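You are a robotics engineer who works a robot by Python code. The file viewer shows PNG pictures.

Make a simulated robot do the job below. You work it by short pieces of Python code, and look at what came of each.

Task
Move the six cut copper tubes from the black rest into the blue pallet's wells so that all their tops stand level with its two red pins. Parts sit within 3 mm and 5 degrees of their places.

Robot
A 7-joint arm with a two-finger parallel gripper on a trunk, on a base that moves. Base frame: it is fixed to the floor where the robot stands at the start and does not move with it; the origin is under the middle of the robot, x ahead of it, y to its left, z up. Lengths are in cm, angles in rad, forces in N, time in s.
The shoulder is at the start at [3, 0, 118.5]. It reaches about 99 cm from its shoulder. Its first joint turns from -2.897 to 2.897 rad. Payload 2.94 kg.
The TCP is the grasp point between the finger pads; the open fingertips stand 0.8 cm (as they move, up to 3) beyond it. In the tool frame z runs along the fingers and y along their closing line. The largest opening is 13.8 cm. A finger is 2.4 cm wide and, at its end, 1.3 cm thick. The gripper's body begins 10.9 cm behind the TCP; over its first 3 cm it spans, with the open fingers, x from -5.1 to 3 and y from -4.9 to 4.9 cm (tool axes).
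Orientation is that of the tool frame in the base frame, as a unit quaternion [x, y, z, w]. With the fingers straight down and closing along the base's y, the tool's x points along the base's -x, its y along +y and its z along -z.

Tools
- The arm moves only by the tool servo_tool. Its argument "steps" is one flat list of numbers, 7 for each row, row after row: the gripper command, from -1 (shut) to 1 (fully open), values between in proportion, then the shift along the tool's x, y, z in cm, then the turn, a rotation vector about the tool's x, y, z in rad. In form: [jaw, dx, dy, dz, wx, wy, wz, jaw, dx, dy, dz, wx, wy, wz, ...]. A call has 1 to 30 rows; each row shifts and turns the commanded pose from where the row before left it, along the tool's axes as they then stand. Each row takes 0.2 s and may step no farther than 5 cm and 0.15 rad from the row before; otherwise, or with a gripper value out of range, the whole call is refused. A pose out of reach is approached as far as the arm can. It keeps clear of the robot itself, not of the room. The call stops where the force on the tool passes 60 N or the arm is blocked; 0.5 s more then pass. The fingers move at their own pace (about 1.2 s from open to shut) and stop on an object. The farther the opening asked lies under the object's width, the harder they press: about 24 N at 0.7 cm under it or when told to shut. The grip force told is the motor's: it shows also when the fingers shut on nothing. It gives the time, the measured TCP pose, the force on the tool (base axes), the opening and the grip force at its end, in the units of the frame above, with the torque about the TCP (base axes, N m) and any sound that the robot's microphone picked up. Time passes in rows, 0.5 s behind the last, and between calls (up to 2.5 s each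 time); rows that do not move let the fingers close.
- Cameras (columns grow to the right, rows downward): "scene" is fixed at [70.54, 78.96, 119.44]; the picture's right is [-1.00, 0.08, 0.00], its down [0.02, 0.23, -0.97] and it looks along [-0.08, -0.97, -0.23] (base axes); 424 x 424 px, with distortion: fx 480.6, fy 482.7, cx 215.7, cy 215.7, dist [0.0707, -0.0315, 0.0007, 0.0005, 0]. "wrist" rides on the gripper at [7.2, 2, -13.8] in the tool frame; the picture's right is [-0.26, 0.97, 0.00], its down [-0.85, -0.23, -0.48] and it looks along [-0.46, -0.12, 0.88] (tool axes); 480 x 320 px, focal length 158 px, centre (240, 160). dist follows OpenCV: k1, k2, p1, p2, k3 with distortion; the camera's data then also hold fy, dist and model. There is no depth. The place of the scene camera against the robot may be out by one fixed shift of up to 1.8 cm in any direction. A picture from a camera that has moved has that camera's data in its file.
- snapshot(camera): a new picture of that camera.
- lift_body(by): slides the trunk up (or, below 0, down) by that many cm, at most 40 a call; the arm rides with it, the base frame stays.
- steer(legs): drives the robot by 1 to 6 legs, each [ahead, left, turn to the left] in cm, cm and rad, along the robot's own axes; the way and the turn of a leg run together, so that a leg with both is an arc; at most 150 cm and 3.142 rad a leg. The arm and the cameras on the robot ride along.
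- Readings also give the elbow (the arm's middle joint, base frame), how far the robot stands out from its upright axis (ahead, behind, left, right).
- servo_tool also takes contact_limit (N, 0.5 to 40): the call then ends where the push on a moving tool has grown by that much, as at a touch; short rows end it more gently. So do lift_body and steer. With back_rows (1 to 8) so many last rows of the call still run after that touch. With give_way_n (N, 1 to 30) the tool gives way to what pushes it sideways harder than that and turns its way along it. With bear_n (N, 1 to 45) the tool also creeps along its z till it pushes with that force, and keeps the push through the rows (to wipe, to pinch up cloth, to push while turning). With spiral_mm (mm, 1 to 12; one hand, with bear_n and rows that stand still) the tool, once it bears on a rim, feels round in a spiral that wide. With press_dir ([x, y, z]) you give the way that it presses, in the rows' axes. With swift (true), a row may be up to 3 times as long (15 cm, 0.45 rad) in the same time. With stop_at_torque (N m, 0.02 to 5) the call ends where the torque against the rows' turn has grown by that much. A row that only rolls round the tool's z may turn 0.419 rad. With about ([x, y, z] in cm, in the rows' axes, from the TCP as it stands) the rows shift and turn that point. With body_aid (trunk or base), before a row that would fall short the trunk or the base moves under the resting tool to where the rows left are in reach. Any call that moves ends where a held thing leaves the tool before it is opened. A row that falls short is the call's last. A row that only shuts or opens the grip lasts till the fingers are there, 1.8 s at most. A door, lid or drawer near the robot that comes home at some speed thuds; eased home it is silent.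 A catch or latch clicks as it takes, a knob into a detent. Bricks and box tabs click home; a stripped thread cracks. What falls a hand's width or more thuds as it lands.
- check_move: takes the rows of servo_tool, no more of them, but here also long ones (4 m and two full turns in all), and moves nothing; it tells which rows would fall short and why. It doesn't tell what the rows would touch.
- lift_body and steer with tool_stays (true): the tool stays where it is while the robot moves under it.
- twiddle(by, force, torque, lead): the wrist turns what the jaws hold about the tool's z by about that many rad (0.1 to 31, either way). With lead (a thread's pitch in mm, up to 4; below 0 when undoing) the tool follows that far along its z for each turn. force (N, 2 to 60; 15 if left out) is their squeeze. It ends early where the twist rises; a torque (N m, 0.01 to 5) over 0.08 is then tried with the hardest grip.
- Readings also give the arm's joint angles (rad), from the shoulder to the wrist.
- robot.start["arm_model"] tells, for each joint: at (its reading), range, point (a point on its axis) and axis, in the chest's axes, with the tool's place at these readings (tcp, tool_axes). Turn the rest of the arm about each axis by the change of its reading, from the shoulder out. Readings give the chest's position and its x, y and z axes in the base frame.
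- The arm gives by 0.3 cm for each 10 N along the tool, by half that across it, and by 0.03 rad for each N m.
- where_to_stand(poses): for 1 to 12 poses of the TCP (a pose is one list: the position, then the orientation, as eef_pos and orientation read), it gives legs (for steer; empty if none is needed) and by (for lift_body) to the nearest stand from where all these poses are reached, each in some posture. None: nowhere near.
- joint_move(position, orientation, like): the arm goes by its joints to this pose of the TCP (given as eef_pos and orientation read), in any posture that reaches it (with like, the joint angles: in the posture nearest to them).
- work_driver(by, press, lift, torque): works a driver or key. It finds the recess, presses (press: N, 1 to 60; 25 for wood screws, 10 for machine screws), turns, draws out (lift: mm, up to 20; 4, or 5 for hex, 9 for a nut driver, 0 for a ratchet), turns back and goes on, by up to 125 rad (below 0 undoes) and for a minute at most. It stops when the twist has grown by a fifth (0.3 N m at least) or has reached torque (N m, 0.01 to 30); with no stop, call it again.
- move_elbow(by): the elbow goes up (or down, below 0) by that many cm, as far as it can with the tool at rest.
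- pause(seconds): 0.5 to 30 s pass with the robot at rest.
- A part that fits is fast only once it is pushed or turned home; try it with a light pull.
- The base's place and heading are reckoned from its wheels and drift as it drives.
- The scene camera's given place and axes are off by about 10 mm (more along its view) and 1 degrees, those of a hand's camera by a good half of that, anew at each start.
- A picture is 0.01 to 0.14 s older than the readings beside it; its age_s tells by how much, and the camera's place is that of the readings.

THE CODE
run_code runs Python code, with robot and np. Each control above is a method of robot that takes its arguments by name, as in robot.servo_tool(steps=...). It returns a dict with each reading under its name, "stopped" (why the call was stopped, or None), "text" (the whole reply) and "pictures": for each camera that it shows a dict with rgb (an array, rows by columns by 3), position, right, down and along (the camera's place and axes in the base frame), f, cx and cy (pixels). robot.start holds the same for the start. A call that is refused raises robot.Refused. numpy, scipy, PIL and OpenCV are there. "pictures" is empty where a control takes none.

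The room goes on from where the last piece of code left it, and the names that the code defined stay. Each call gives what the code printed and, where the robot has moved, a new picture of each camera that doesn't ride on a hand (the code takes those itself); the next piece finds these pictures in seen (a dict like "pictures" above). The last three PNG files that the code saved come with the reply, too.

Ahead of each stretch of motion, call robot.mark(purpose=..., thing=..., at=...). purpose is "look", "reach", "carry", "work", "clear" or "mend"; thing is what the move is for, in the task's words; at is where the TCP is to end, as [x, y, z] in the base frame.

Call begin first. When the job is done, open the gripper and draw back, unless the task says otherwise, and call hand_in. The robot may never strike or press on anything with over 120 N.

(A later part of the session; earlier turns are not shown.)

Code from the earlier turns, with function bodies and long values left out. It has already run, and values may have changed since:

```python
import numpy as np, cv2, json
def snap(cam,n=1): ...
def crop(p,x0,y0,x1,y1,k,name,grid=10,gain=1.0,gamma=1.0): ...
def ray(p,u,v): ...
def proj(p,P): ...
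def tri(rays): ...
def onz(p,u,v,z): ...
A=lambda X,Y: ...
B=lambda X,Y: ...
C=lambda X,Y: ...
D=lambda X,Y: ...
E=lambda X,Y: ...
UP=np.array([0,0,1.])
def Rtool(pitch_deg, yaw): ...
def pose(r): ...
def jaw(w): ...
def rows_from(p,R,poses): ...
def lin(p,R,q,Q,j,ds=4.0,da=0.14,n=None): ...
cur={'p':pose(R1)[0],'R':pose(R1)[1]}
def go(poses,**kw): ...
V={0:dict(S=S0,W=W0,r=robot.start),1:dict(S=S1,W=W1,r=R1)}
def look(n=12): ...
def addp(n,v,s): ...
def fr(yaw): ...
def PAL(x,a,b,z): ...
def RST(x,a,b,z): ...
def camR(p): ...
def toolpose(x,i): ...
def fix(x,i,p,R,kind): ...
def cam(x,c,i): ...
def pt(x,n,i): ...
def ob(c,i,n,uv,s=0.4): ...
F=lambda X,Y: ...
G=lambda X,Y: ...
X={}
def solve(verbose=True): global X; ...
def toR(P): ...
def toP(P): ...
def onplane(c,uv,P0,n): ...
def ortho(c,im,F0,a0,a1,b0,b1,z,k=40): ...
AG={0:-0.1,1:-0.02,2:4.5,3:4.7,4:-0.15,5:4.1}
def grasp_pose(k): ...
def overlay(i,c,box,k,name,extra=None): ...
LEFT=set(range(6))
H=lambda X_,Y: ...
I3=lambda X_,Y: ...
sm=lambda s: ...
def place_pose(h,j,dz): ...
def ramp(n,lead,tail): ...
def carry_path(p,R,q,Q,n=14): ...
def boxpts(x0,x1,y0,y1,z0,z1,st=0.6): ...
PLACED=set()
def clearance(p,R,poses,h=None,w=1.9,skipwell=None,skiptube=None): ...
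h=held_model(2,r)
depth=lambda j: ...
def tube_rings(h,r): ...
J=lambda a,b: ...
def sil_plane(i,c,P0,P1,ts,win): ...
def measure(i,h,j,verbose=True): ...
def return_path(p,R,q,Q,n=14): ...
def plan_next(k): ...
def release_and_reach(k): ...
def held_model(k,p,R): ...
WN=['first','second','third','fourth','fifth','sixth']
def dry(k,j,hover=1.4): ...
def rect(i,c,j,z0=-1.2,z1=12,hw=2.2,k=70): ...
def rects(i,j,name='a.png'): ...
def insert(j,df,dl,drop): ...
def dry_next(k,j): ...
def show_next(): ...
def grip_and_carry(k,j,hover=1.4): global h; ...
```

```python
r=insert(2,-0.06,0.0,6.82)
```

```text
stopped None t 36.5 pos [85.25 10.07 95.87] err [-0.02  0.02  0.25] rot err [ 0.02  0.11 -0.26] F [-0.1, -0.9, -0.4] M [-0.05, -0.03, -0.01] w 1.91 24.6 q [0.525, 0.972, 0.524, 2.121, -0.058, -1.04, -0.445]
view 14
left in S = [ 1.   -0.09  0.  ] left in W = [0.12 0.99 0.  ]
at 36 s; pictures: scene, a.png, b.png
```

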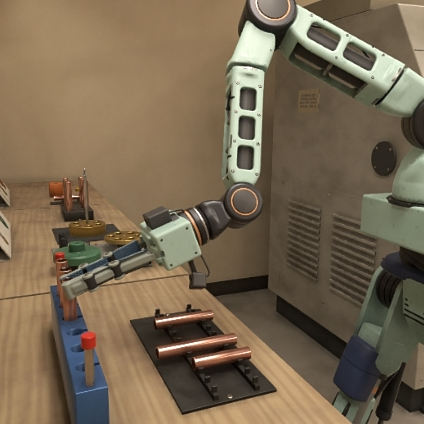

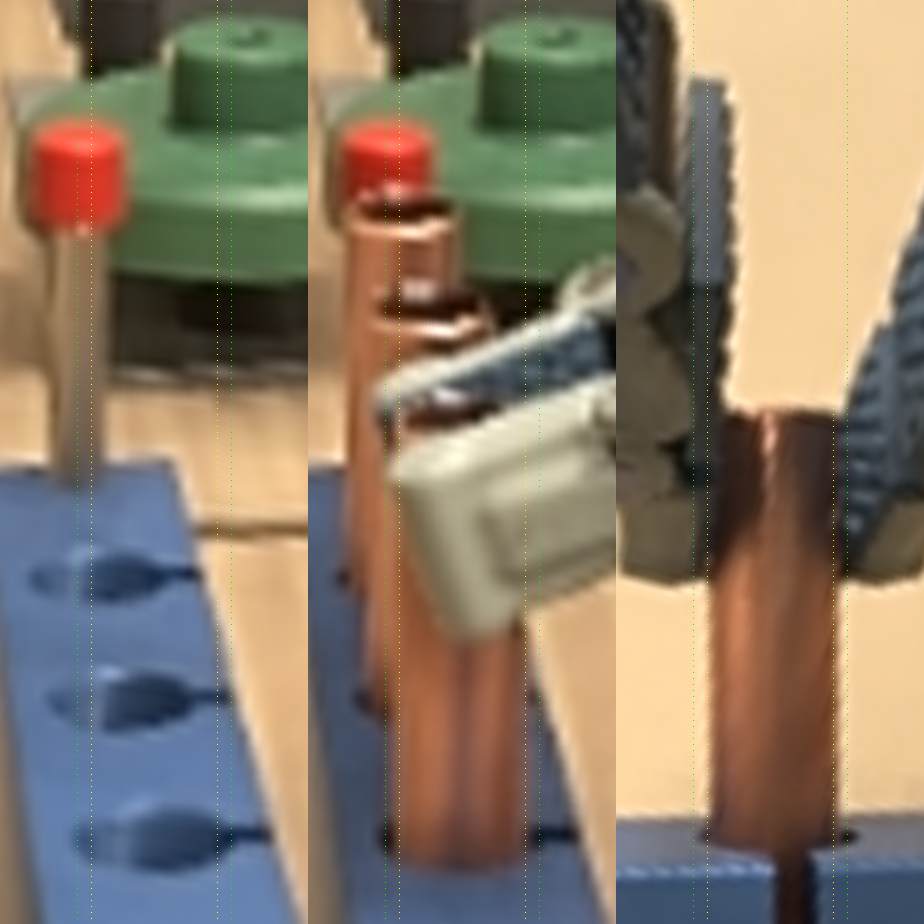

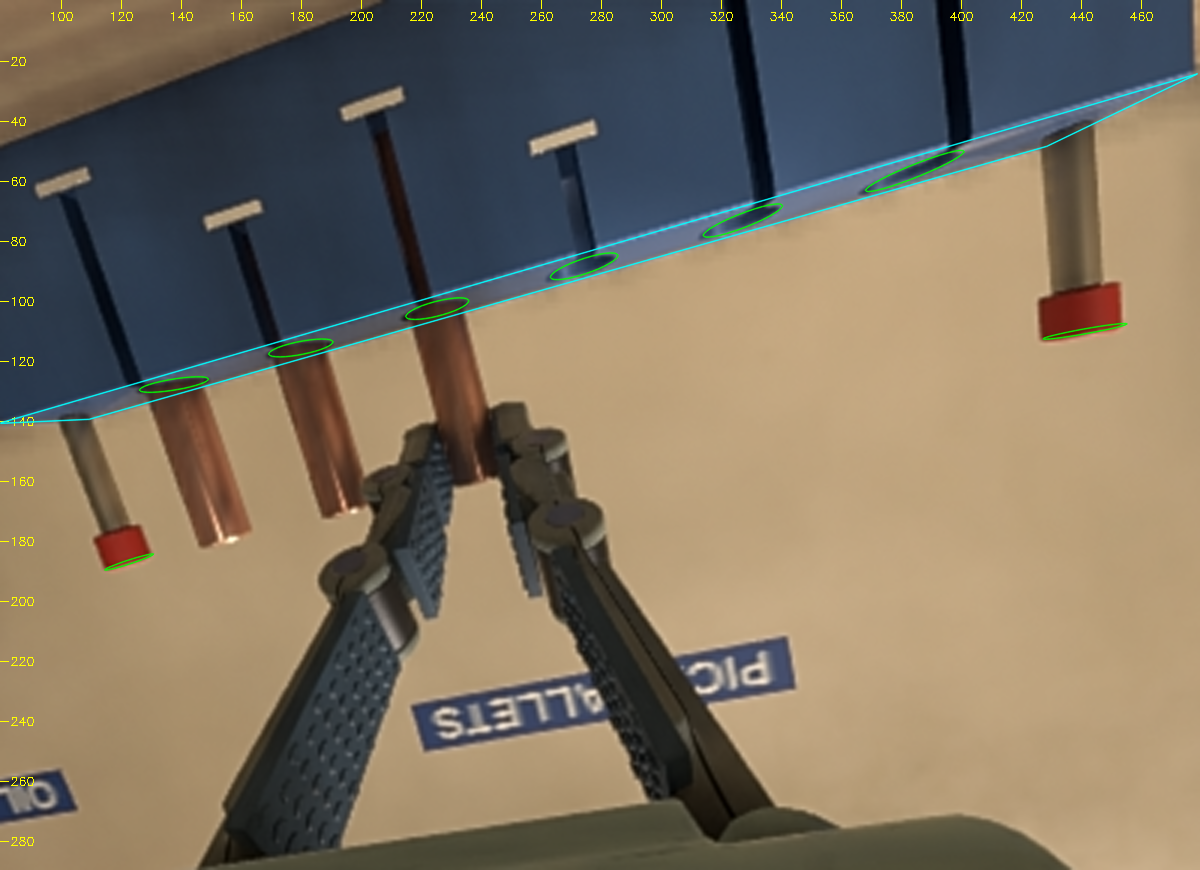

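```python
PLACED.add(2)
if dry_next(4,2): r=release_and_reach(4); show_next()
```

```text
body [11.2 11.8 13.3 15.3 17.1 18.6 19.8 20.4 18.3 15.8 13.2 10.8  9.6  9.3
  8.9  8.5]
cam [ 5.3  6.   7.9 10.7 13.7 16.6 18.9 20.5 21.3 21.2 20.6 19.7 18.6 17.8
 16.4 15.3]
fing [1.2 2.3 4.6 7.2 9.  9.  8.6 7.7 6.6 5.5 4.2 3.  2.1 1.5 1.3 0.5]
every row is in reach
2.846400706623732
stopped None t 37.9 pos [79.94  8.38 96.56] err [-0.06  0.07  0.21] rot err [ 0.08 -0.01  0.03] F [-0.1, 0.7, 0.0] M [-0.02, 0.03, 0.03] w 3.13 0.1 q [0.56, 0.859, 0.531, 2.3, -0.023, -1.047, -0.429]
view 15
stopped None t 41.5 pos [66.85 14.49 86.33] err [ 0.02 -0.03  0.14] rot err [ 0.01 -0.16  0.06] F [-0.5, -0.2, 0.3] M [0.01, -0.02, 0.02] w 3.7 0.0 q [-0.536, 1.086, -0.623, 1.44, 0.621, 1.19, -0.284]
view 16
at 41 s; pictures: scene, a.png, b.png, c.png
```

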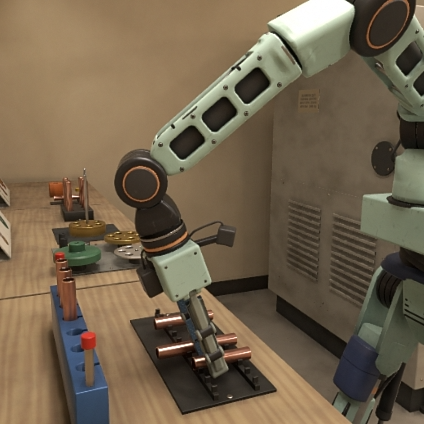

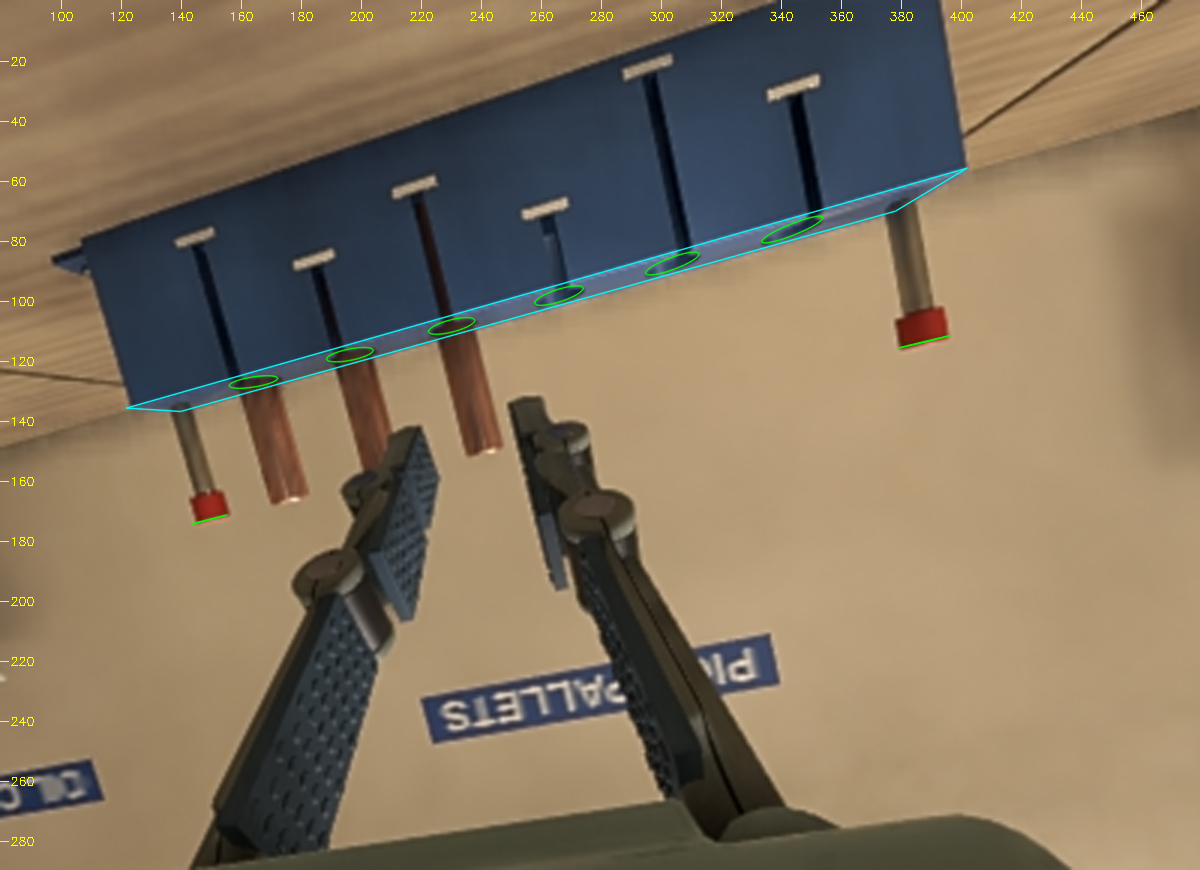

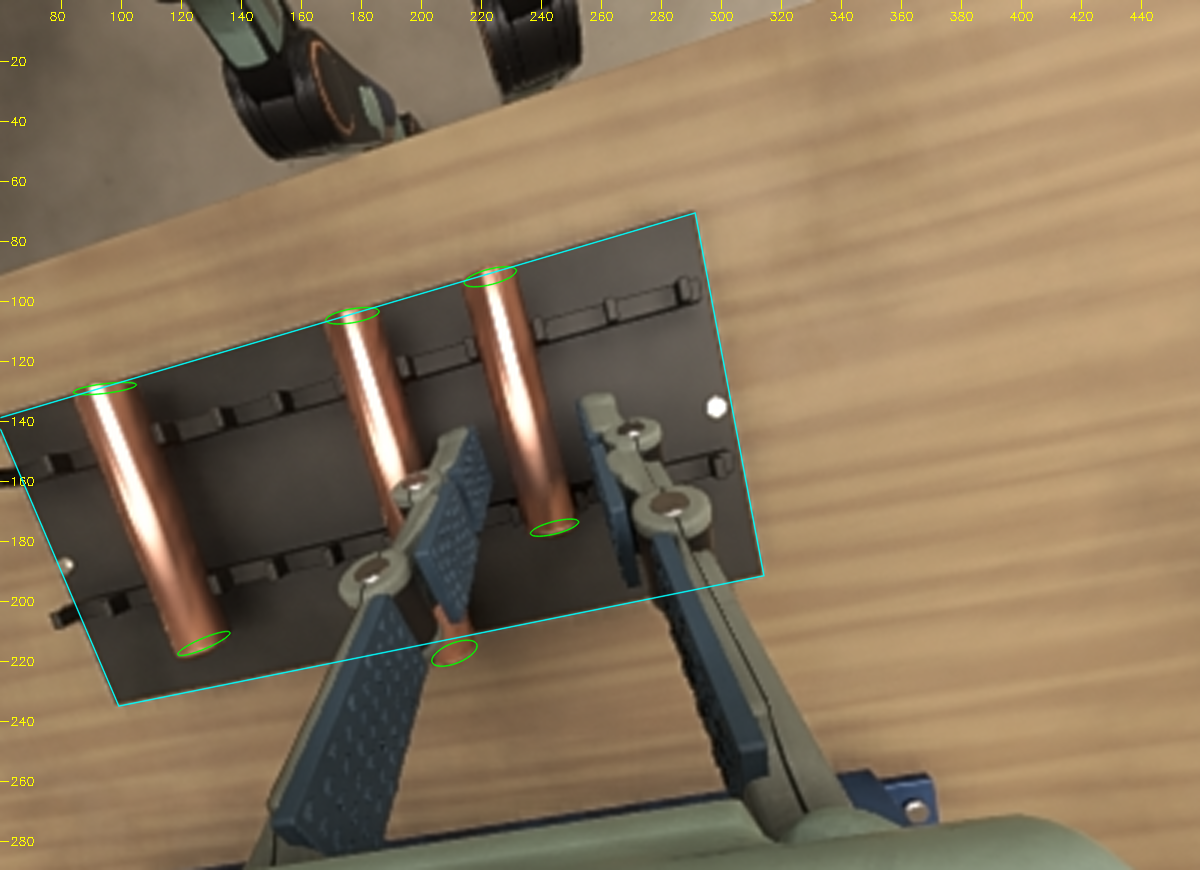

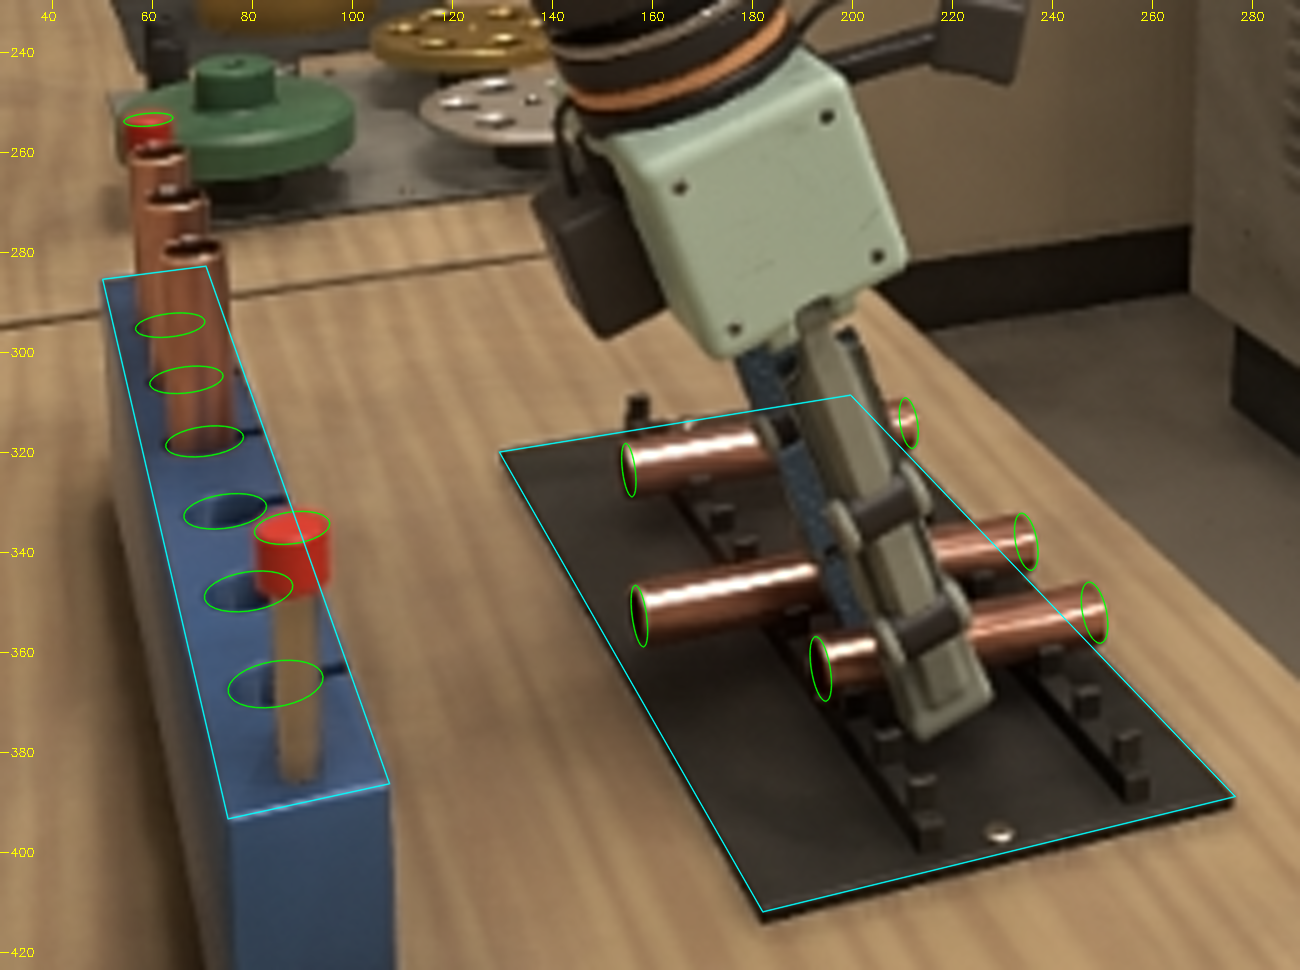

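```python
if dry(4,3): r=grip_and_carry(4,3)
```

```text
body [ 8.7  9.4 10.8 12.6 14.2 15.6 16.7 17.3 17.4 16.5 15.2 13.8 12.8 12.5]
cam [15.8 17.5 19.1 20.4 21.  20.5 19.5 18.1 16.3 14.2 11.8  9.2  7.8  7.7]
fing [1.1 2.  2.9 4.4 5.9 7.2 8.4 6.7 4.8 3.5 2.6 1.9 1.9 1.9]
tube [1.7 3.3 4.2 4.5 4.8 5.1 5.4 5.7 5.9 4.1 1.9 0.7 0.6 0.5]
every row is in reach
stopped None t 42.2 pos [66.85 14.5  86.33] err [ 0.02 -0.02  0.14] rot err [ 0.01 -0.16  0.06] F [0.0, -0.2, -0.1] M [-0.03, -0.02, 0.01] w 1.93 24.0 q [-0.536, 1.084, -0.623, 1.442, 0.621, 1.19, -0.284]
stopped None t 46.0 pos [83.81 15.11 98.28] err [0.06 0.28 0.09] rot err [-0.12  0.12 -0.05] F [-0.1, -0.5, -2.0] M [-0.05, 0.02, 0.0] w 1.93 24.2 q [0.475, 0.934, 0.623, 2.143, 0.103, -1.056, -0.539]
view 17
left in S = [ 1.  -0.1  0. ] left in W = [0.13 0.99 0.  ]
nominal drop 4.366546084562657
at 46 s; pictures: scene, a.png, b.png
```

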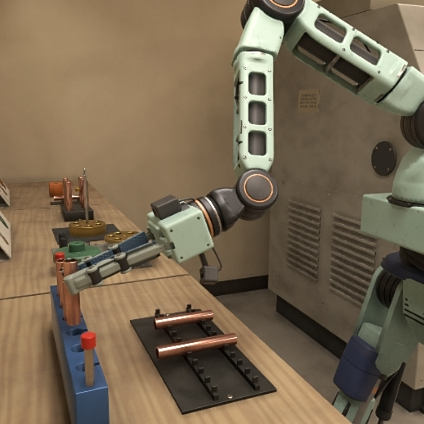

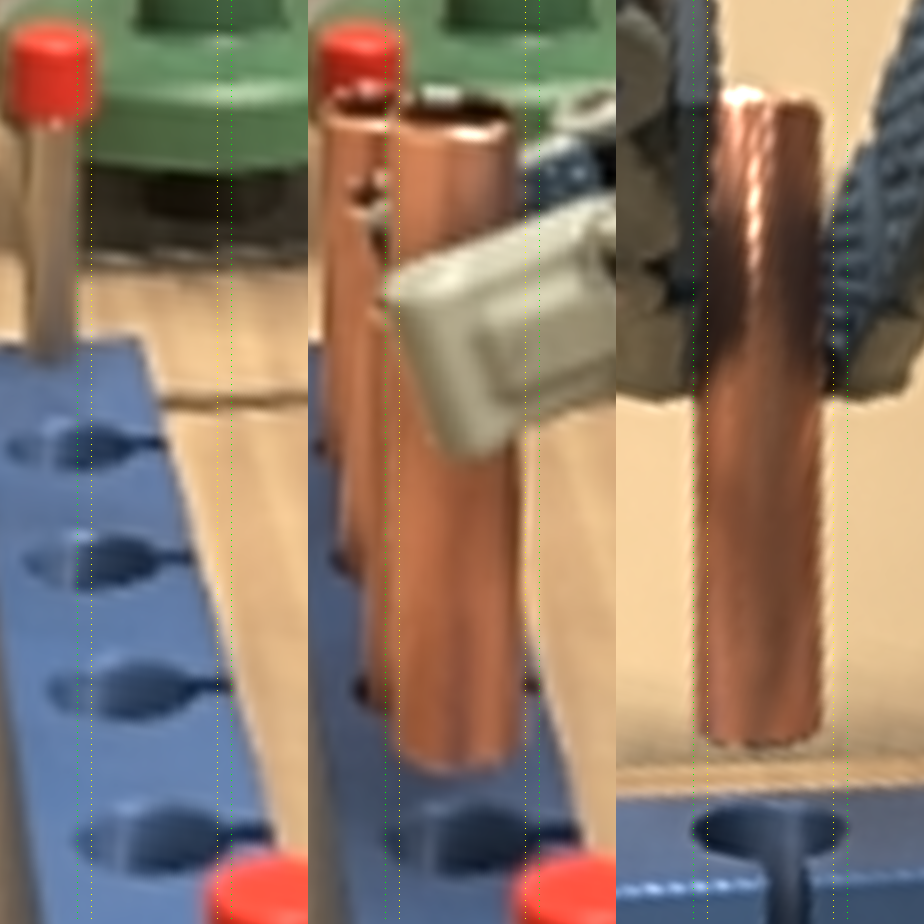

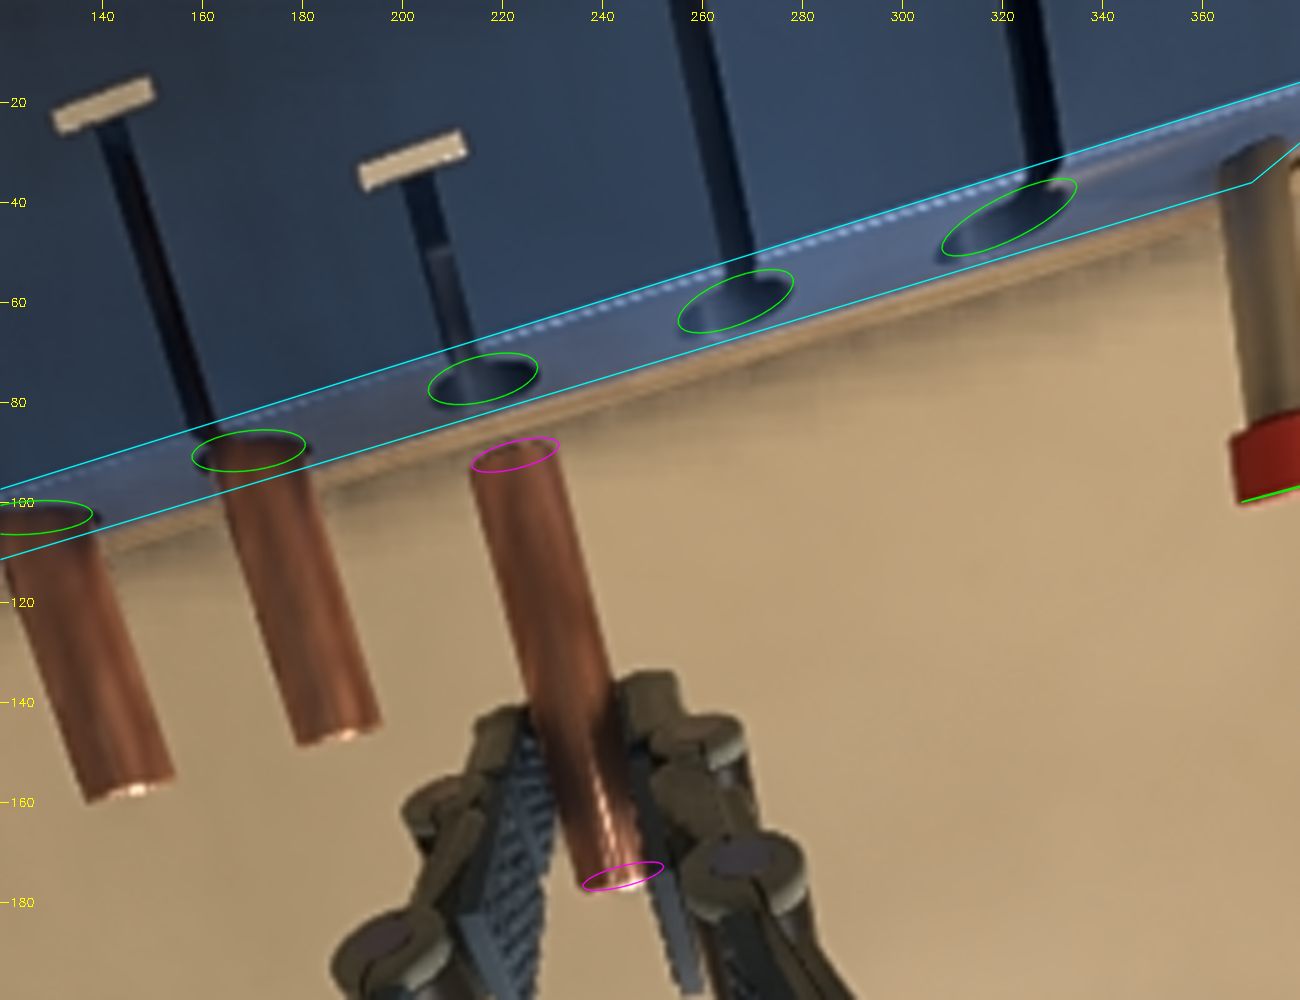

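```python
r=insert(3,-0.05,-0.12,4.46)
```

```text
stopped None t 48.2 pos [83.81 14.71 93.85] err [0.07 0.01 0.12] rot err [-0.07  0.03  0.09] F [-0.4, 0.4, 0.5] M [-0.01, -0.03, 0.01] w 1.93 23.5 q [0.463, 1.059, 0.586, 2.098, 0.033, -1.121, -0.543]
view 18
left in S = [ 1.  -0.1  0. ] left in W = [0.11 0.99 0.  ]
at 48 s; pictures: scene, a.png, b.png
```

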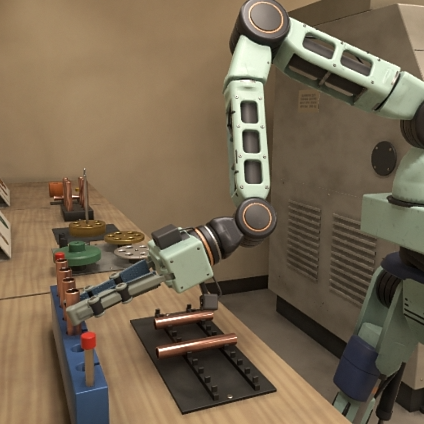

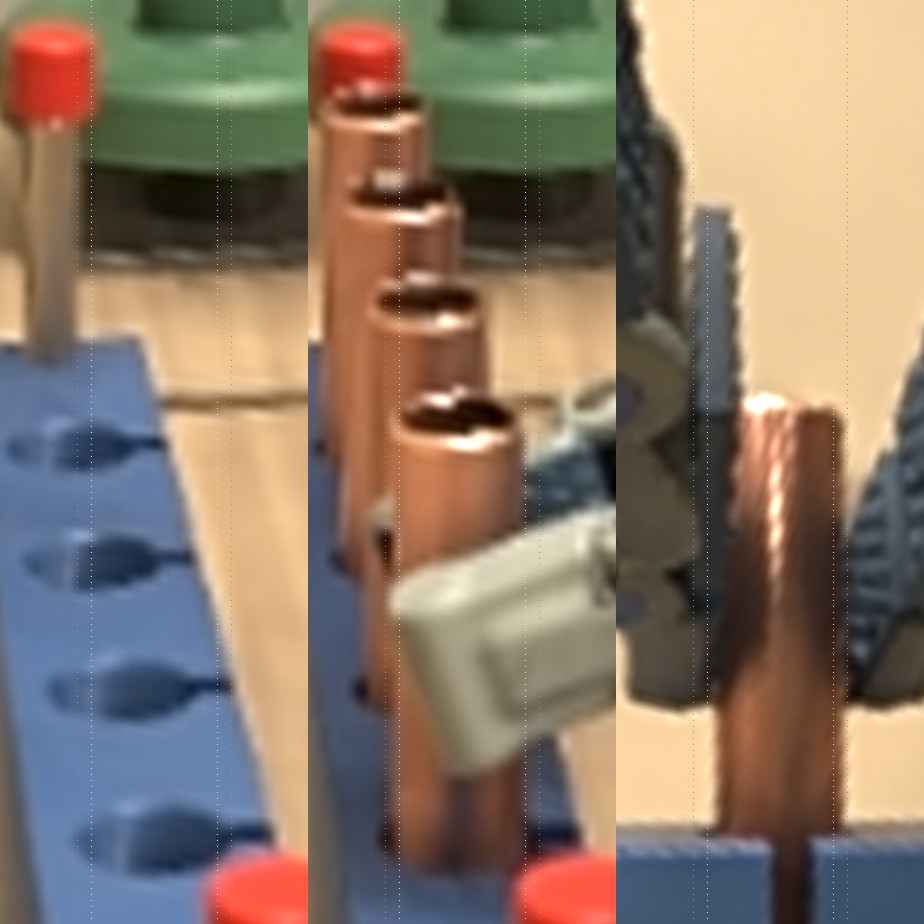

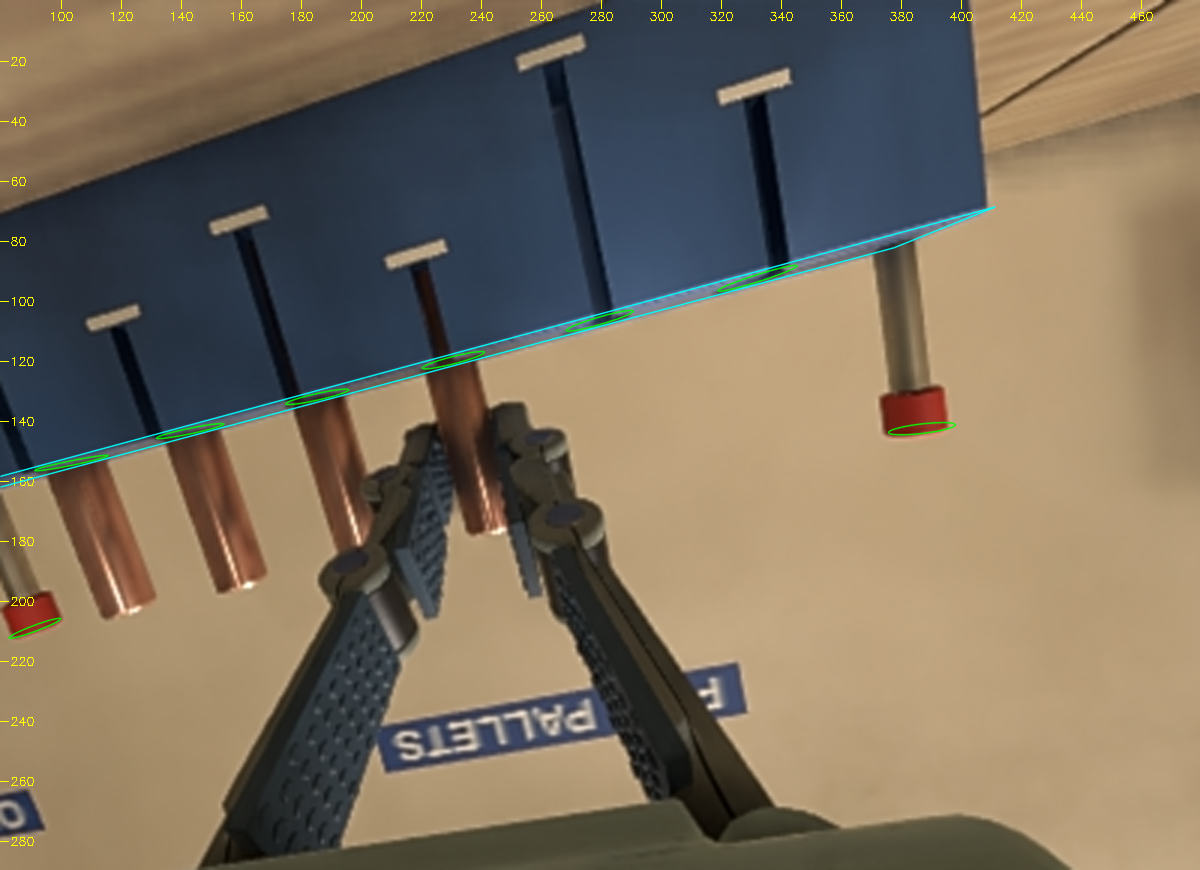

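```python
PLACED.add(3); AG[3]=4.3
if dry_next(3,None): r=release_and_reach(3); show_next()
```

```text
body [10.5 11.  12.4 14.2 15.9 17.4 16.7 15.4 13.4 11.   8.4  5.8  4.4  4.1
  3.6  3.2]
cam [ 6.2  6.9  8.8 11.5 14.1 16.6 18.7 20.2 21.1 20.9 18.9 16.7 15.3 15.
 14.4 14. ]
fing [0.5 1.2 2.9 4.7 6.4 7.9 9.  8.9 8.  7.  5.8 4.7 3.8 3.1 1.7 0.5]
every row is in reach
2.170104320728094
stopped None t 49.5 pos [79.64 13.38 94.62] err [-0.12 -0.01  0.17] rot err [0.09 0.15 0.18] F [-0.5, -1.2, -1.1] M [-0.01, 0.02, -0.01] w 3.11 0.0 q [0.487, 0.967, 0.6, 2.241, 0.091, -1.112, -0.532]
view 19
stopped None t 53.3 pos [72.63 11.15 86.25] err [-0.   -0.03  0.06] rot err [-0.06  0.29  0.04] F [-0.4, 0.1, -0.1] M [0.01, 0.01, -0.02] w 3.73 0.0 q [-0.431, 1.203, -0.702, 1.227, 0.667, 1.319, -0.347]
view 20
at 53 s; pictures: scene, a.png, b.png, c.png
```

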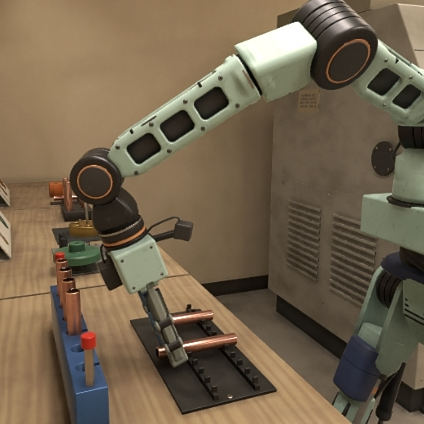

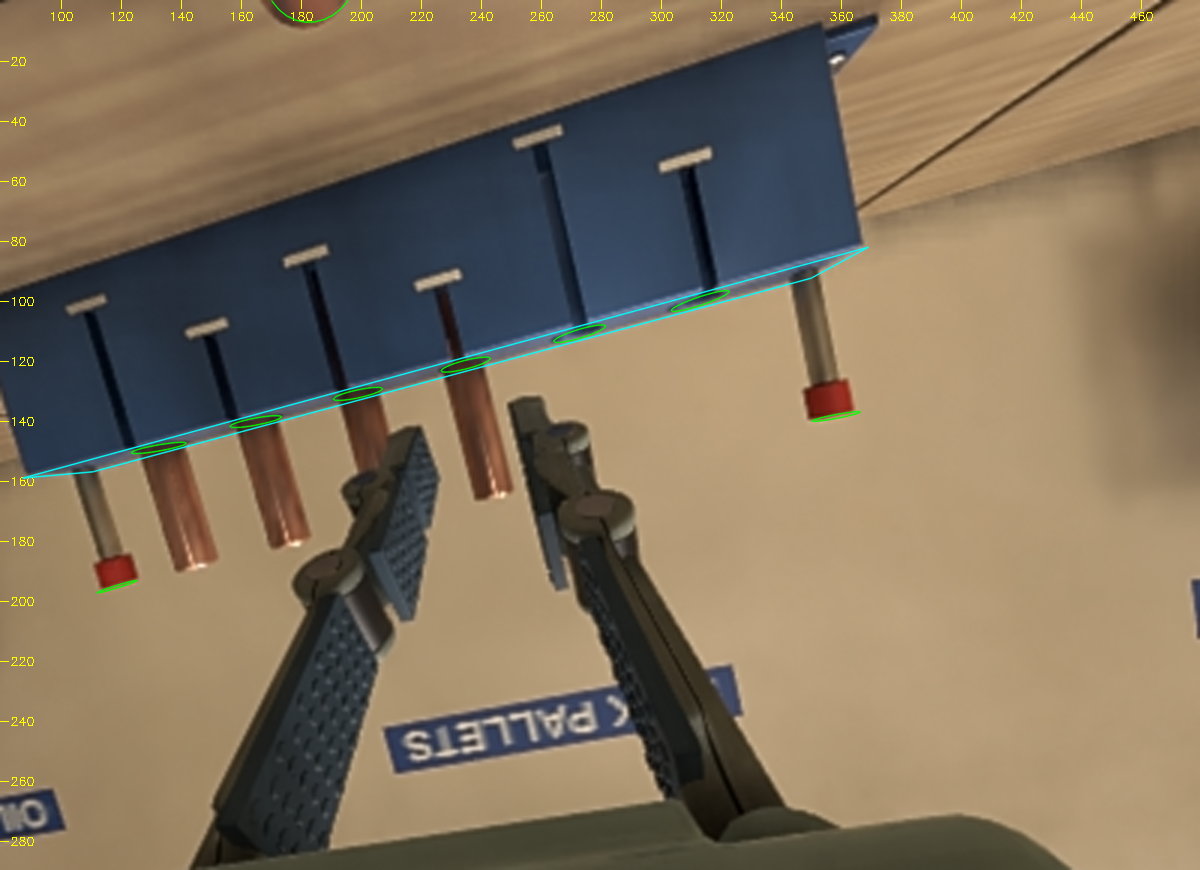

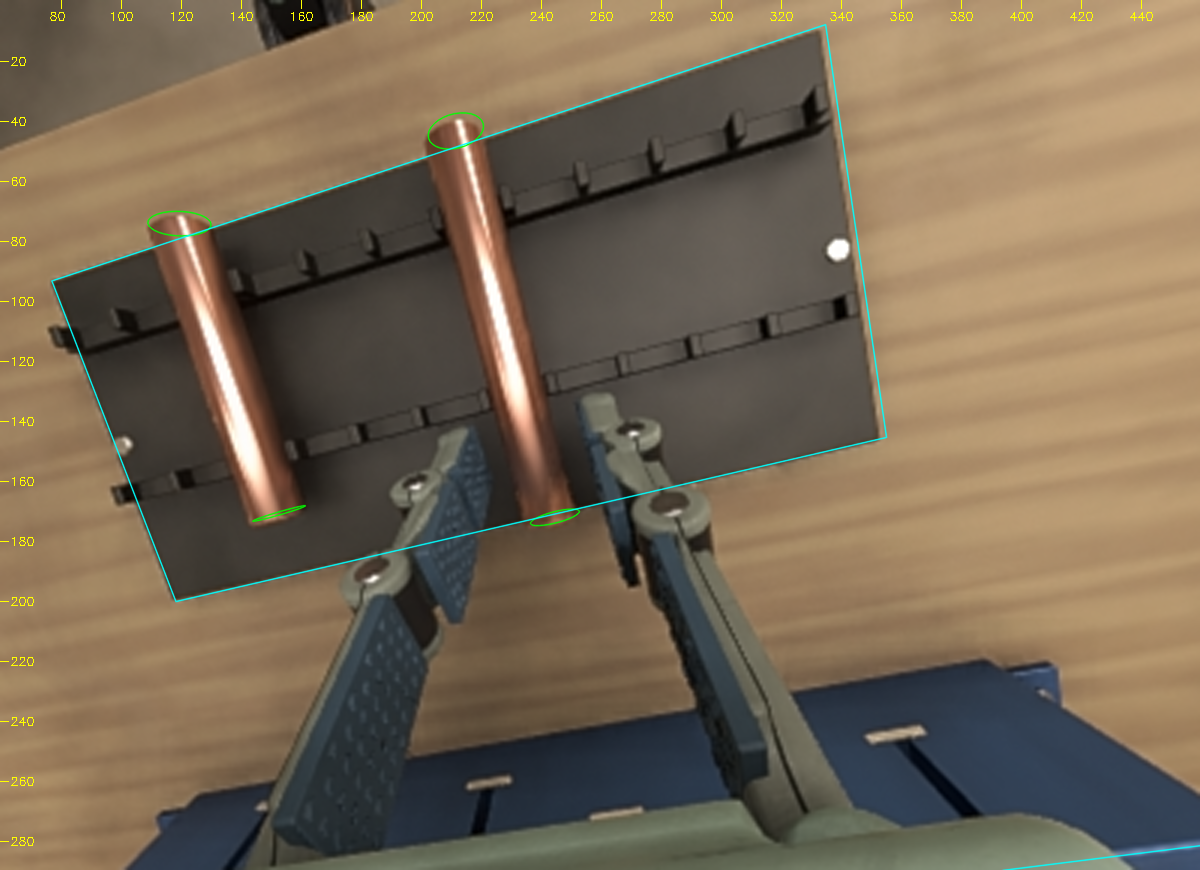

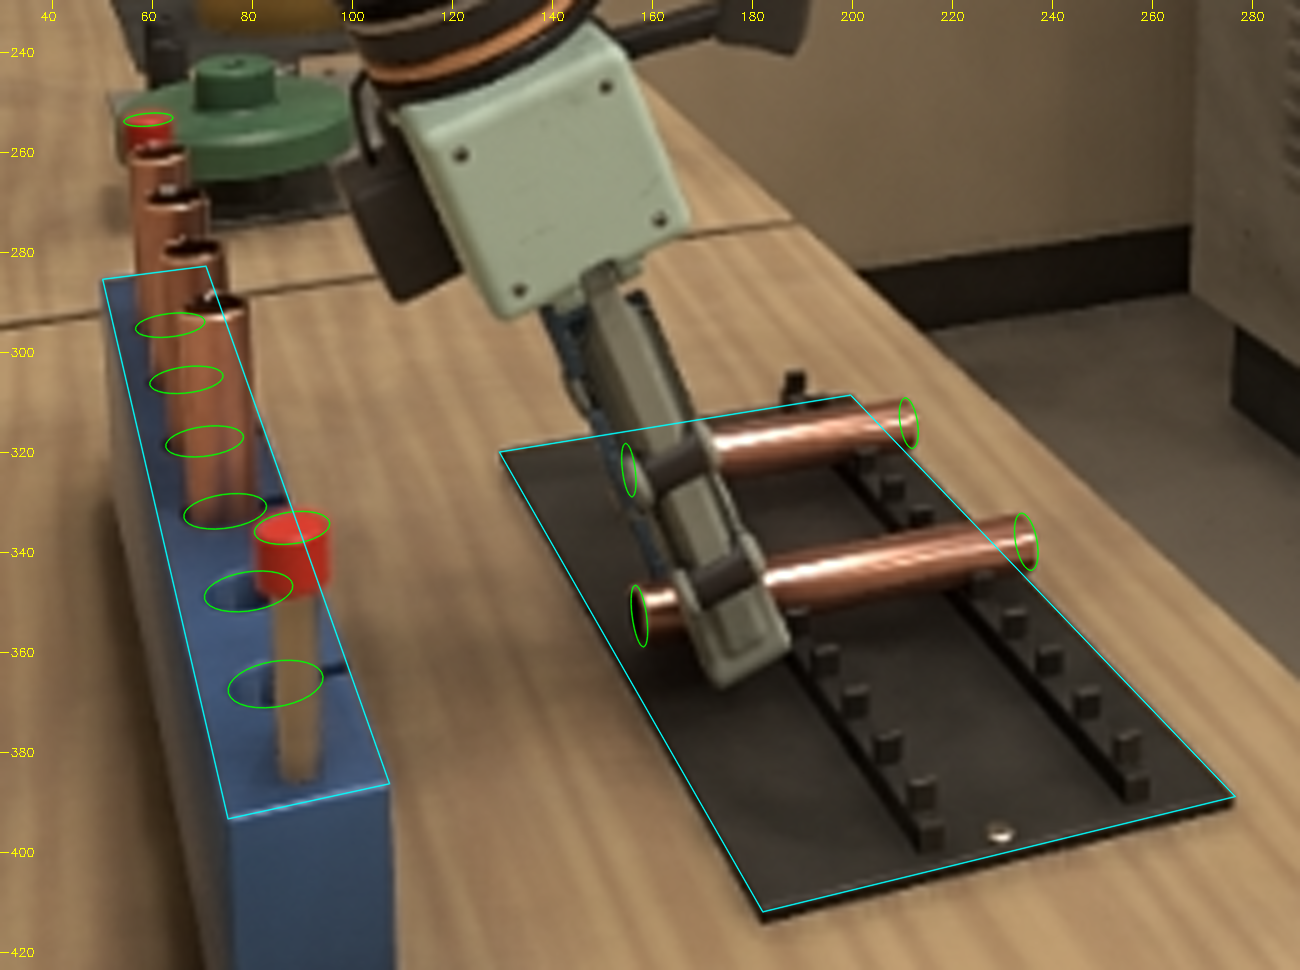

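```python
if dry(3,4): r=grip_and_carry(3,4)
```

```text
body [ 3.5  4.6  7.1 10.3 13.3 15.9 17.9 19.3 19.5 18.5 17.1 15.6 14.5 14.3]
cam [14.3 15.5 17.5 19.8 21.4 22.6 23.1 22.9 22.1 20.8 19.1 16.5 15.1 15.1]
fing [1.3 3.7 6.1 8.7 8.7 7.2 6.3 6.1 6.  5.6 5.3 5.1 5.  5. ]
tube [1.9 4.  5.4 6.3 7.1 7.  7.  7.3 6.5 4.7 2.2 0.8 0.6 0.5]
every row is in reach
stopped None t 54.0 pos [72.63 11.16 86.24] err [-0.   -0.02  0.05] rot err [-0.04  0.18  0.05] F [0.6, 0.0, -0.6] M [-0.02, 0.01, -0.02] w 1.94 23.2 q [-0.431, 1.203, -0.702, 1.227, 0.667, 1.319, -0.347]
stopped None t 57.6 pos [ 82.35  19.62 102.78] err [0.17 0.02 0.09] rot err [0.2  0.33 0.04] F [1.0, 0.3, -0.1] M [0.0, 0.01, 0.02] w 1.94 23.9 q [0.211, 0.742, 0.475, 2.157, 0.271, -0.986, -0.403]
view 21
left in S = [ 0.99 -0.1   0.  ] left in W = [0.12 0.99 0.  ]
nominal drop 8.428990839869257
at 58 s; pictures: scene, a.png, b.png
```

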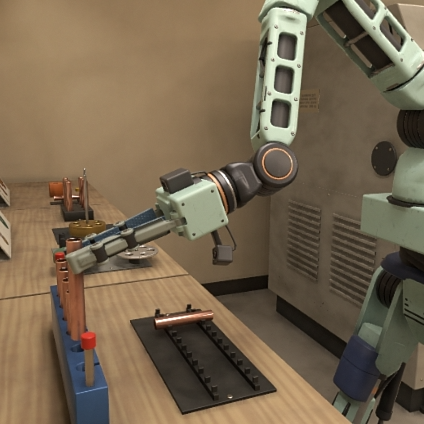

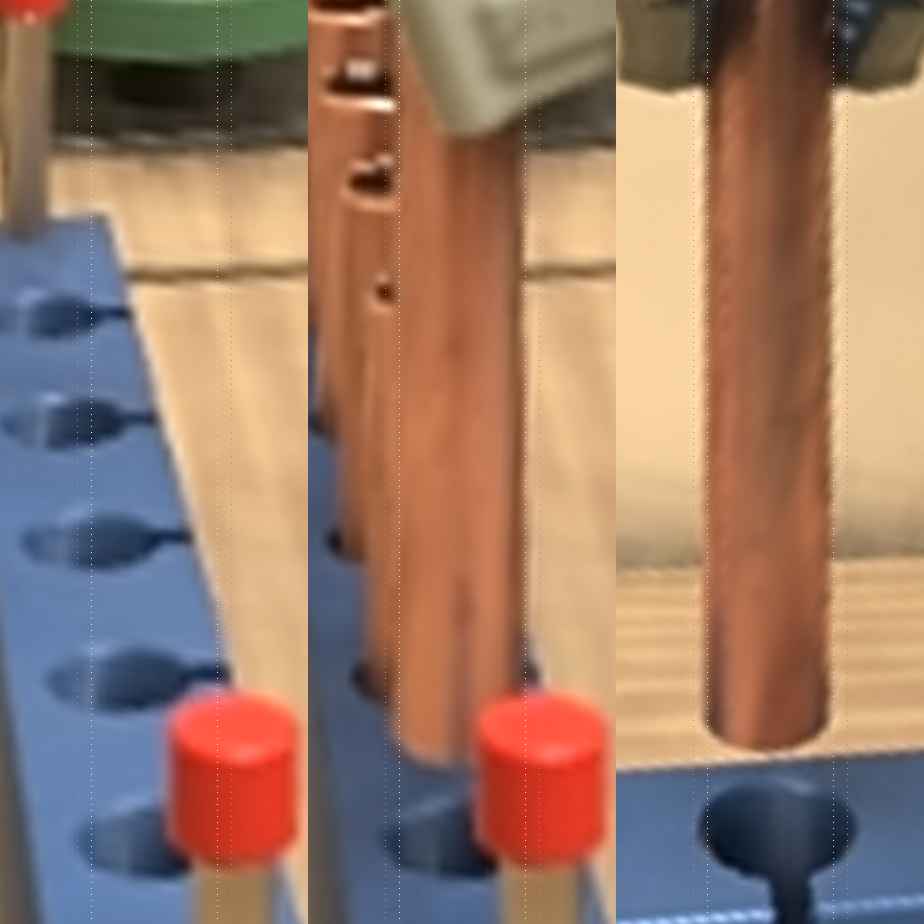

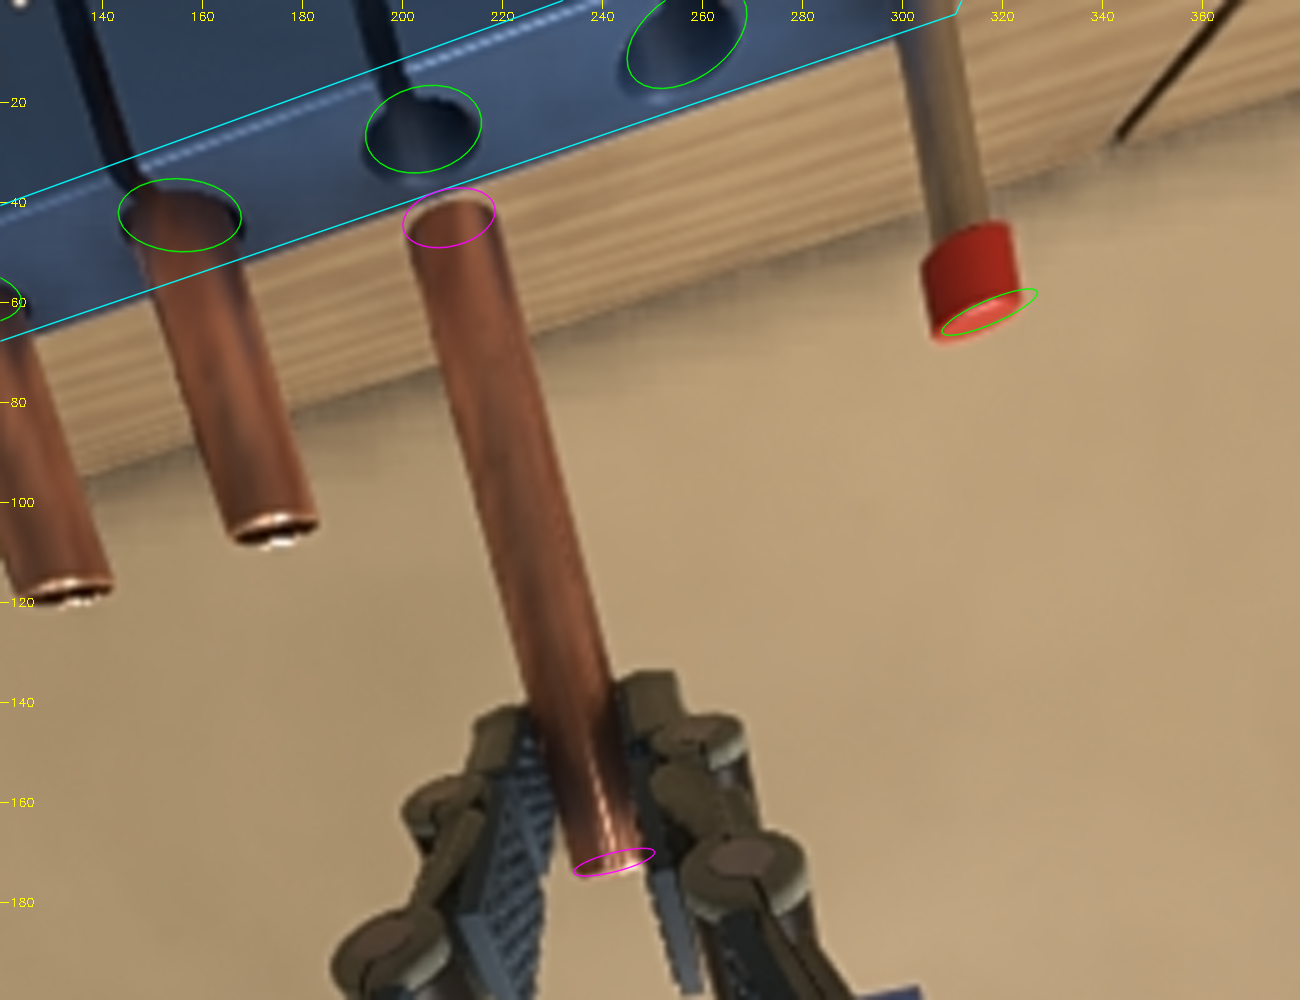

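```python
r=insert(4,-0.05,-0.13,8.48)
```

```text
stopped None t 61.4 pos [82.26 19.54 94.27] err [0.09 0.08 0.06] rot err [ 0.12  0.23 -0.03] F [1.0, 1.0, -1.2] M [0.01, 0.04, -0.02] w 1.94 24.3 q [0.183, 0.981, 0.422, 2.082, 0.173, -1.136, -0.386]
view 22
left in S = [ 0.99 -0.1   0.  ] left in W = [0.11 0.99 0.  ]
at 61 s; pictures: scene, a.png, b.png
```

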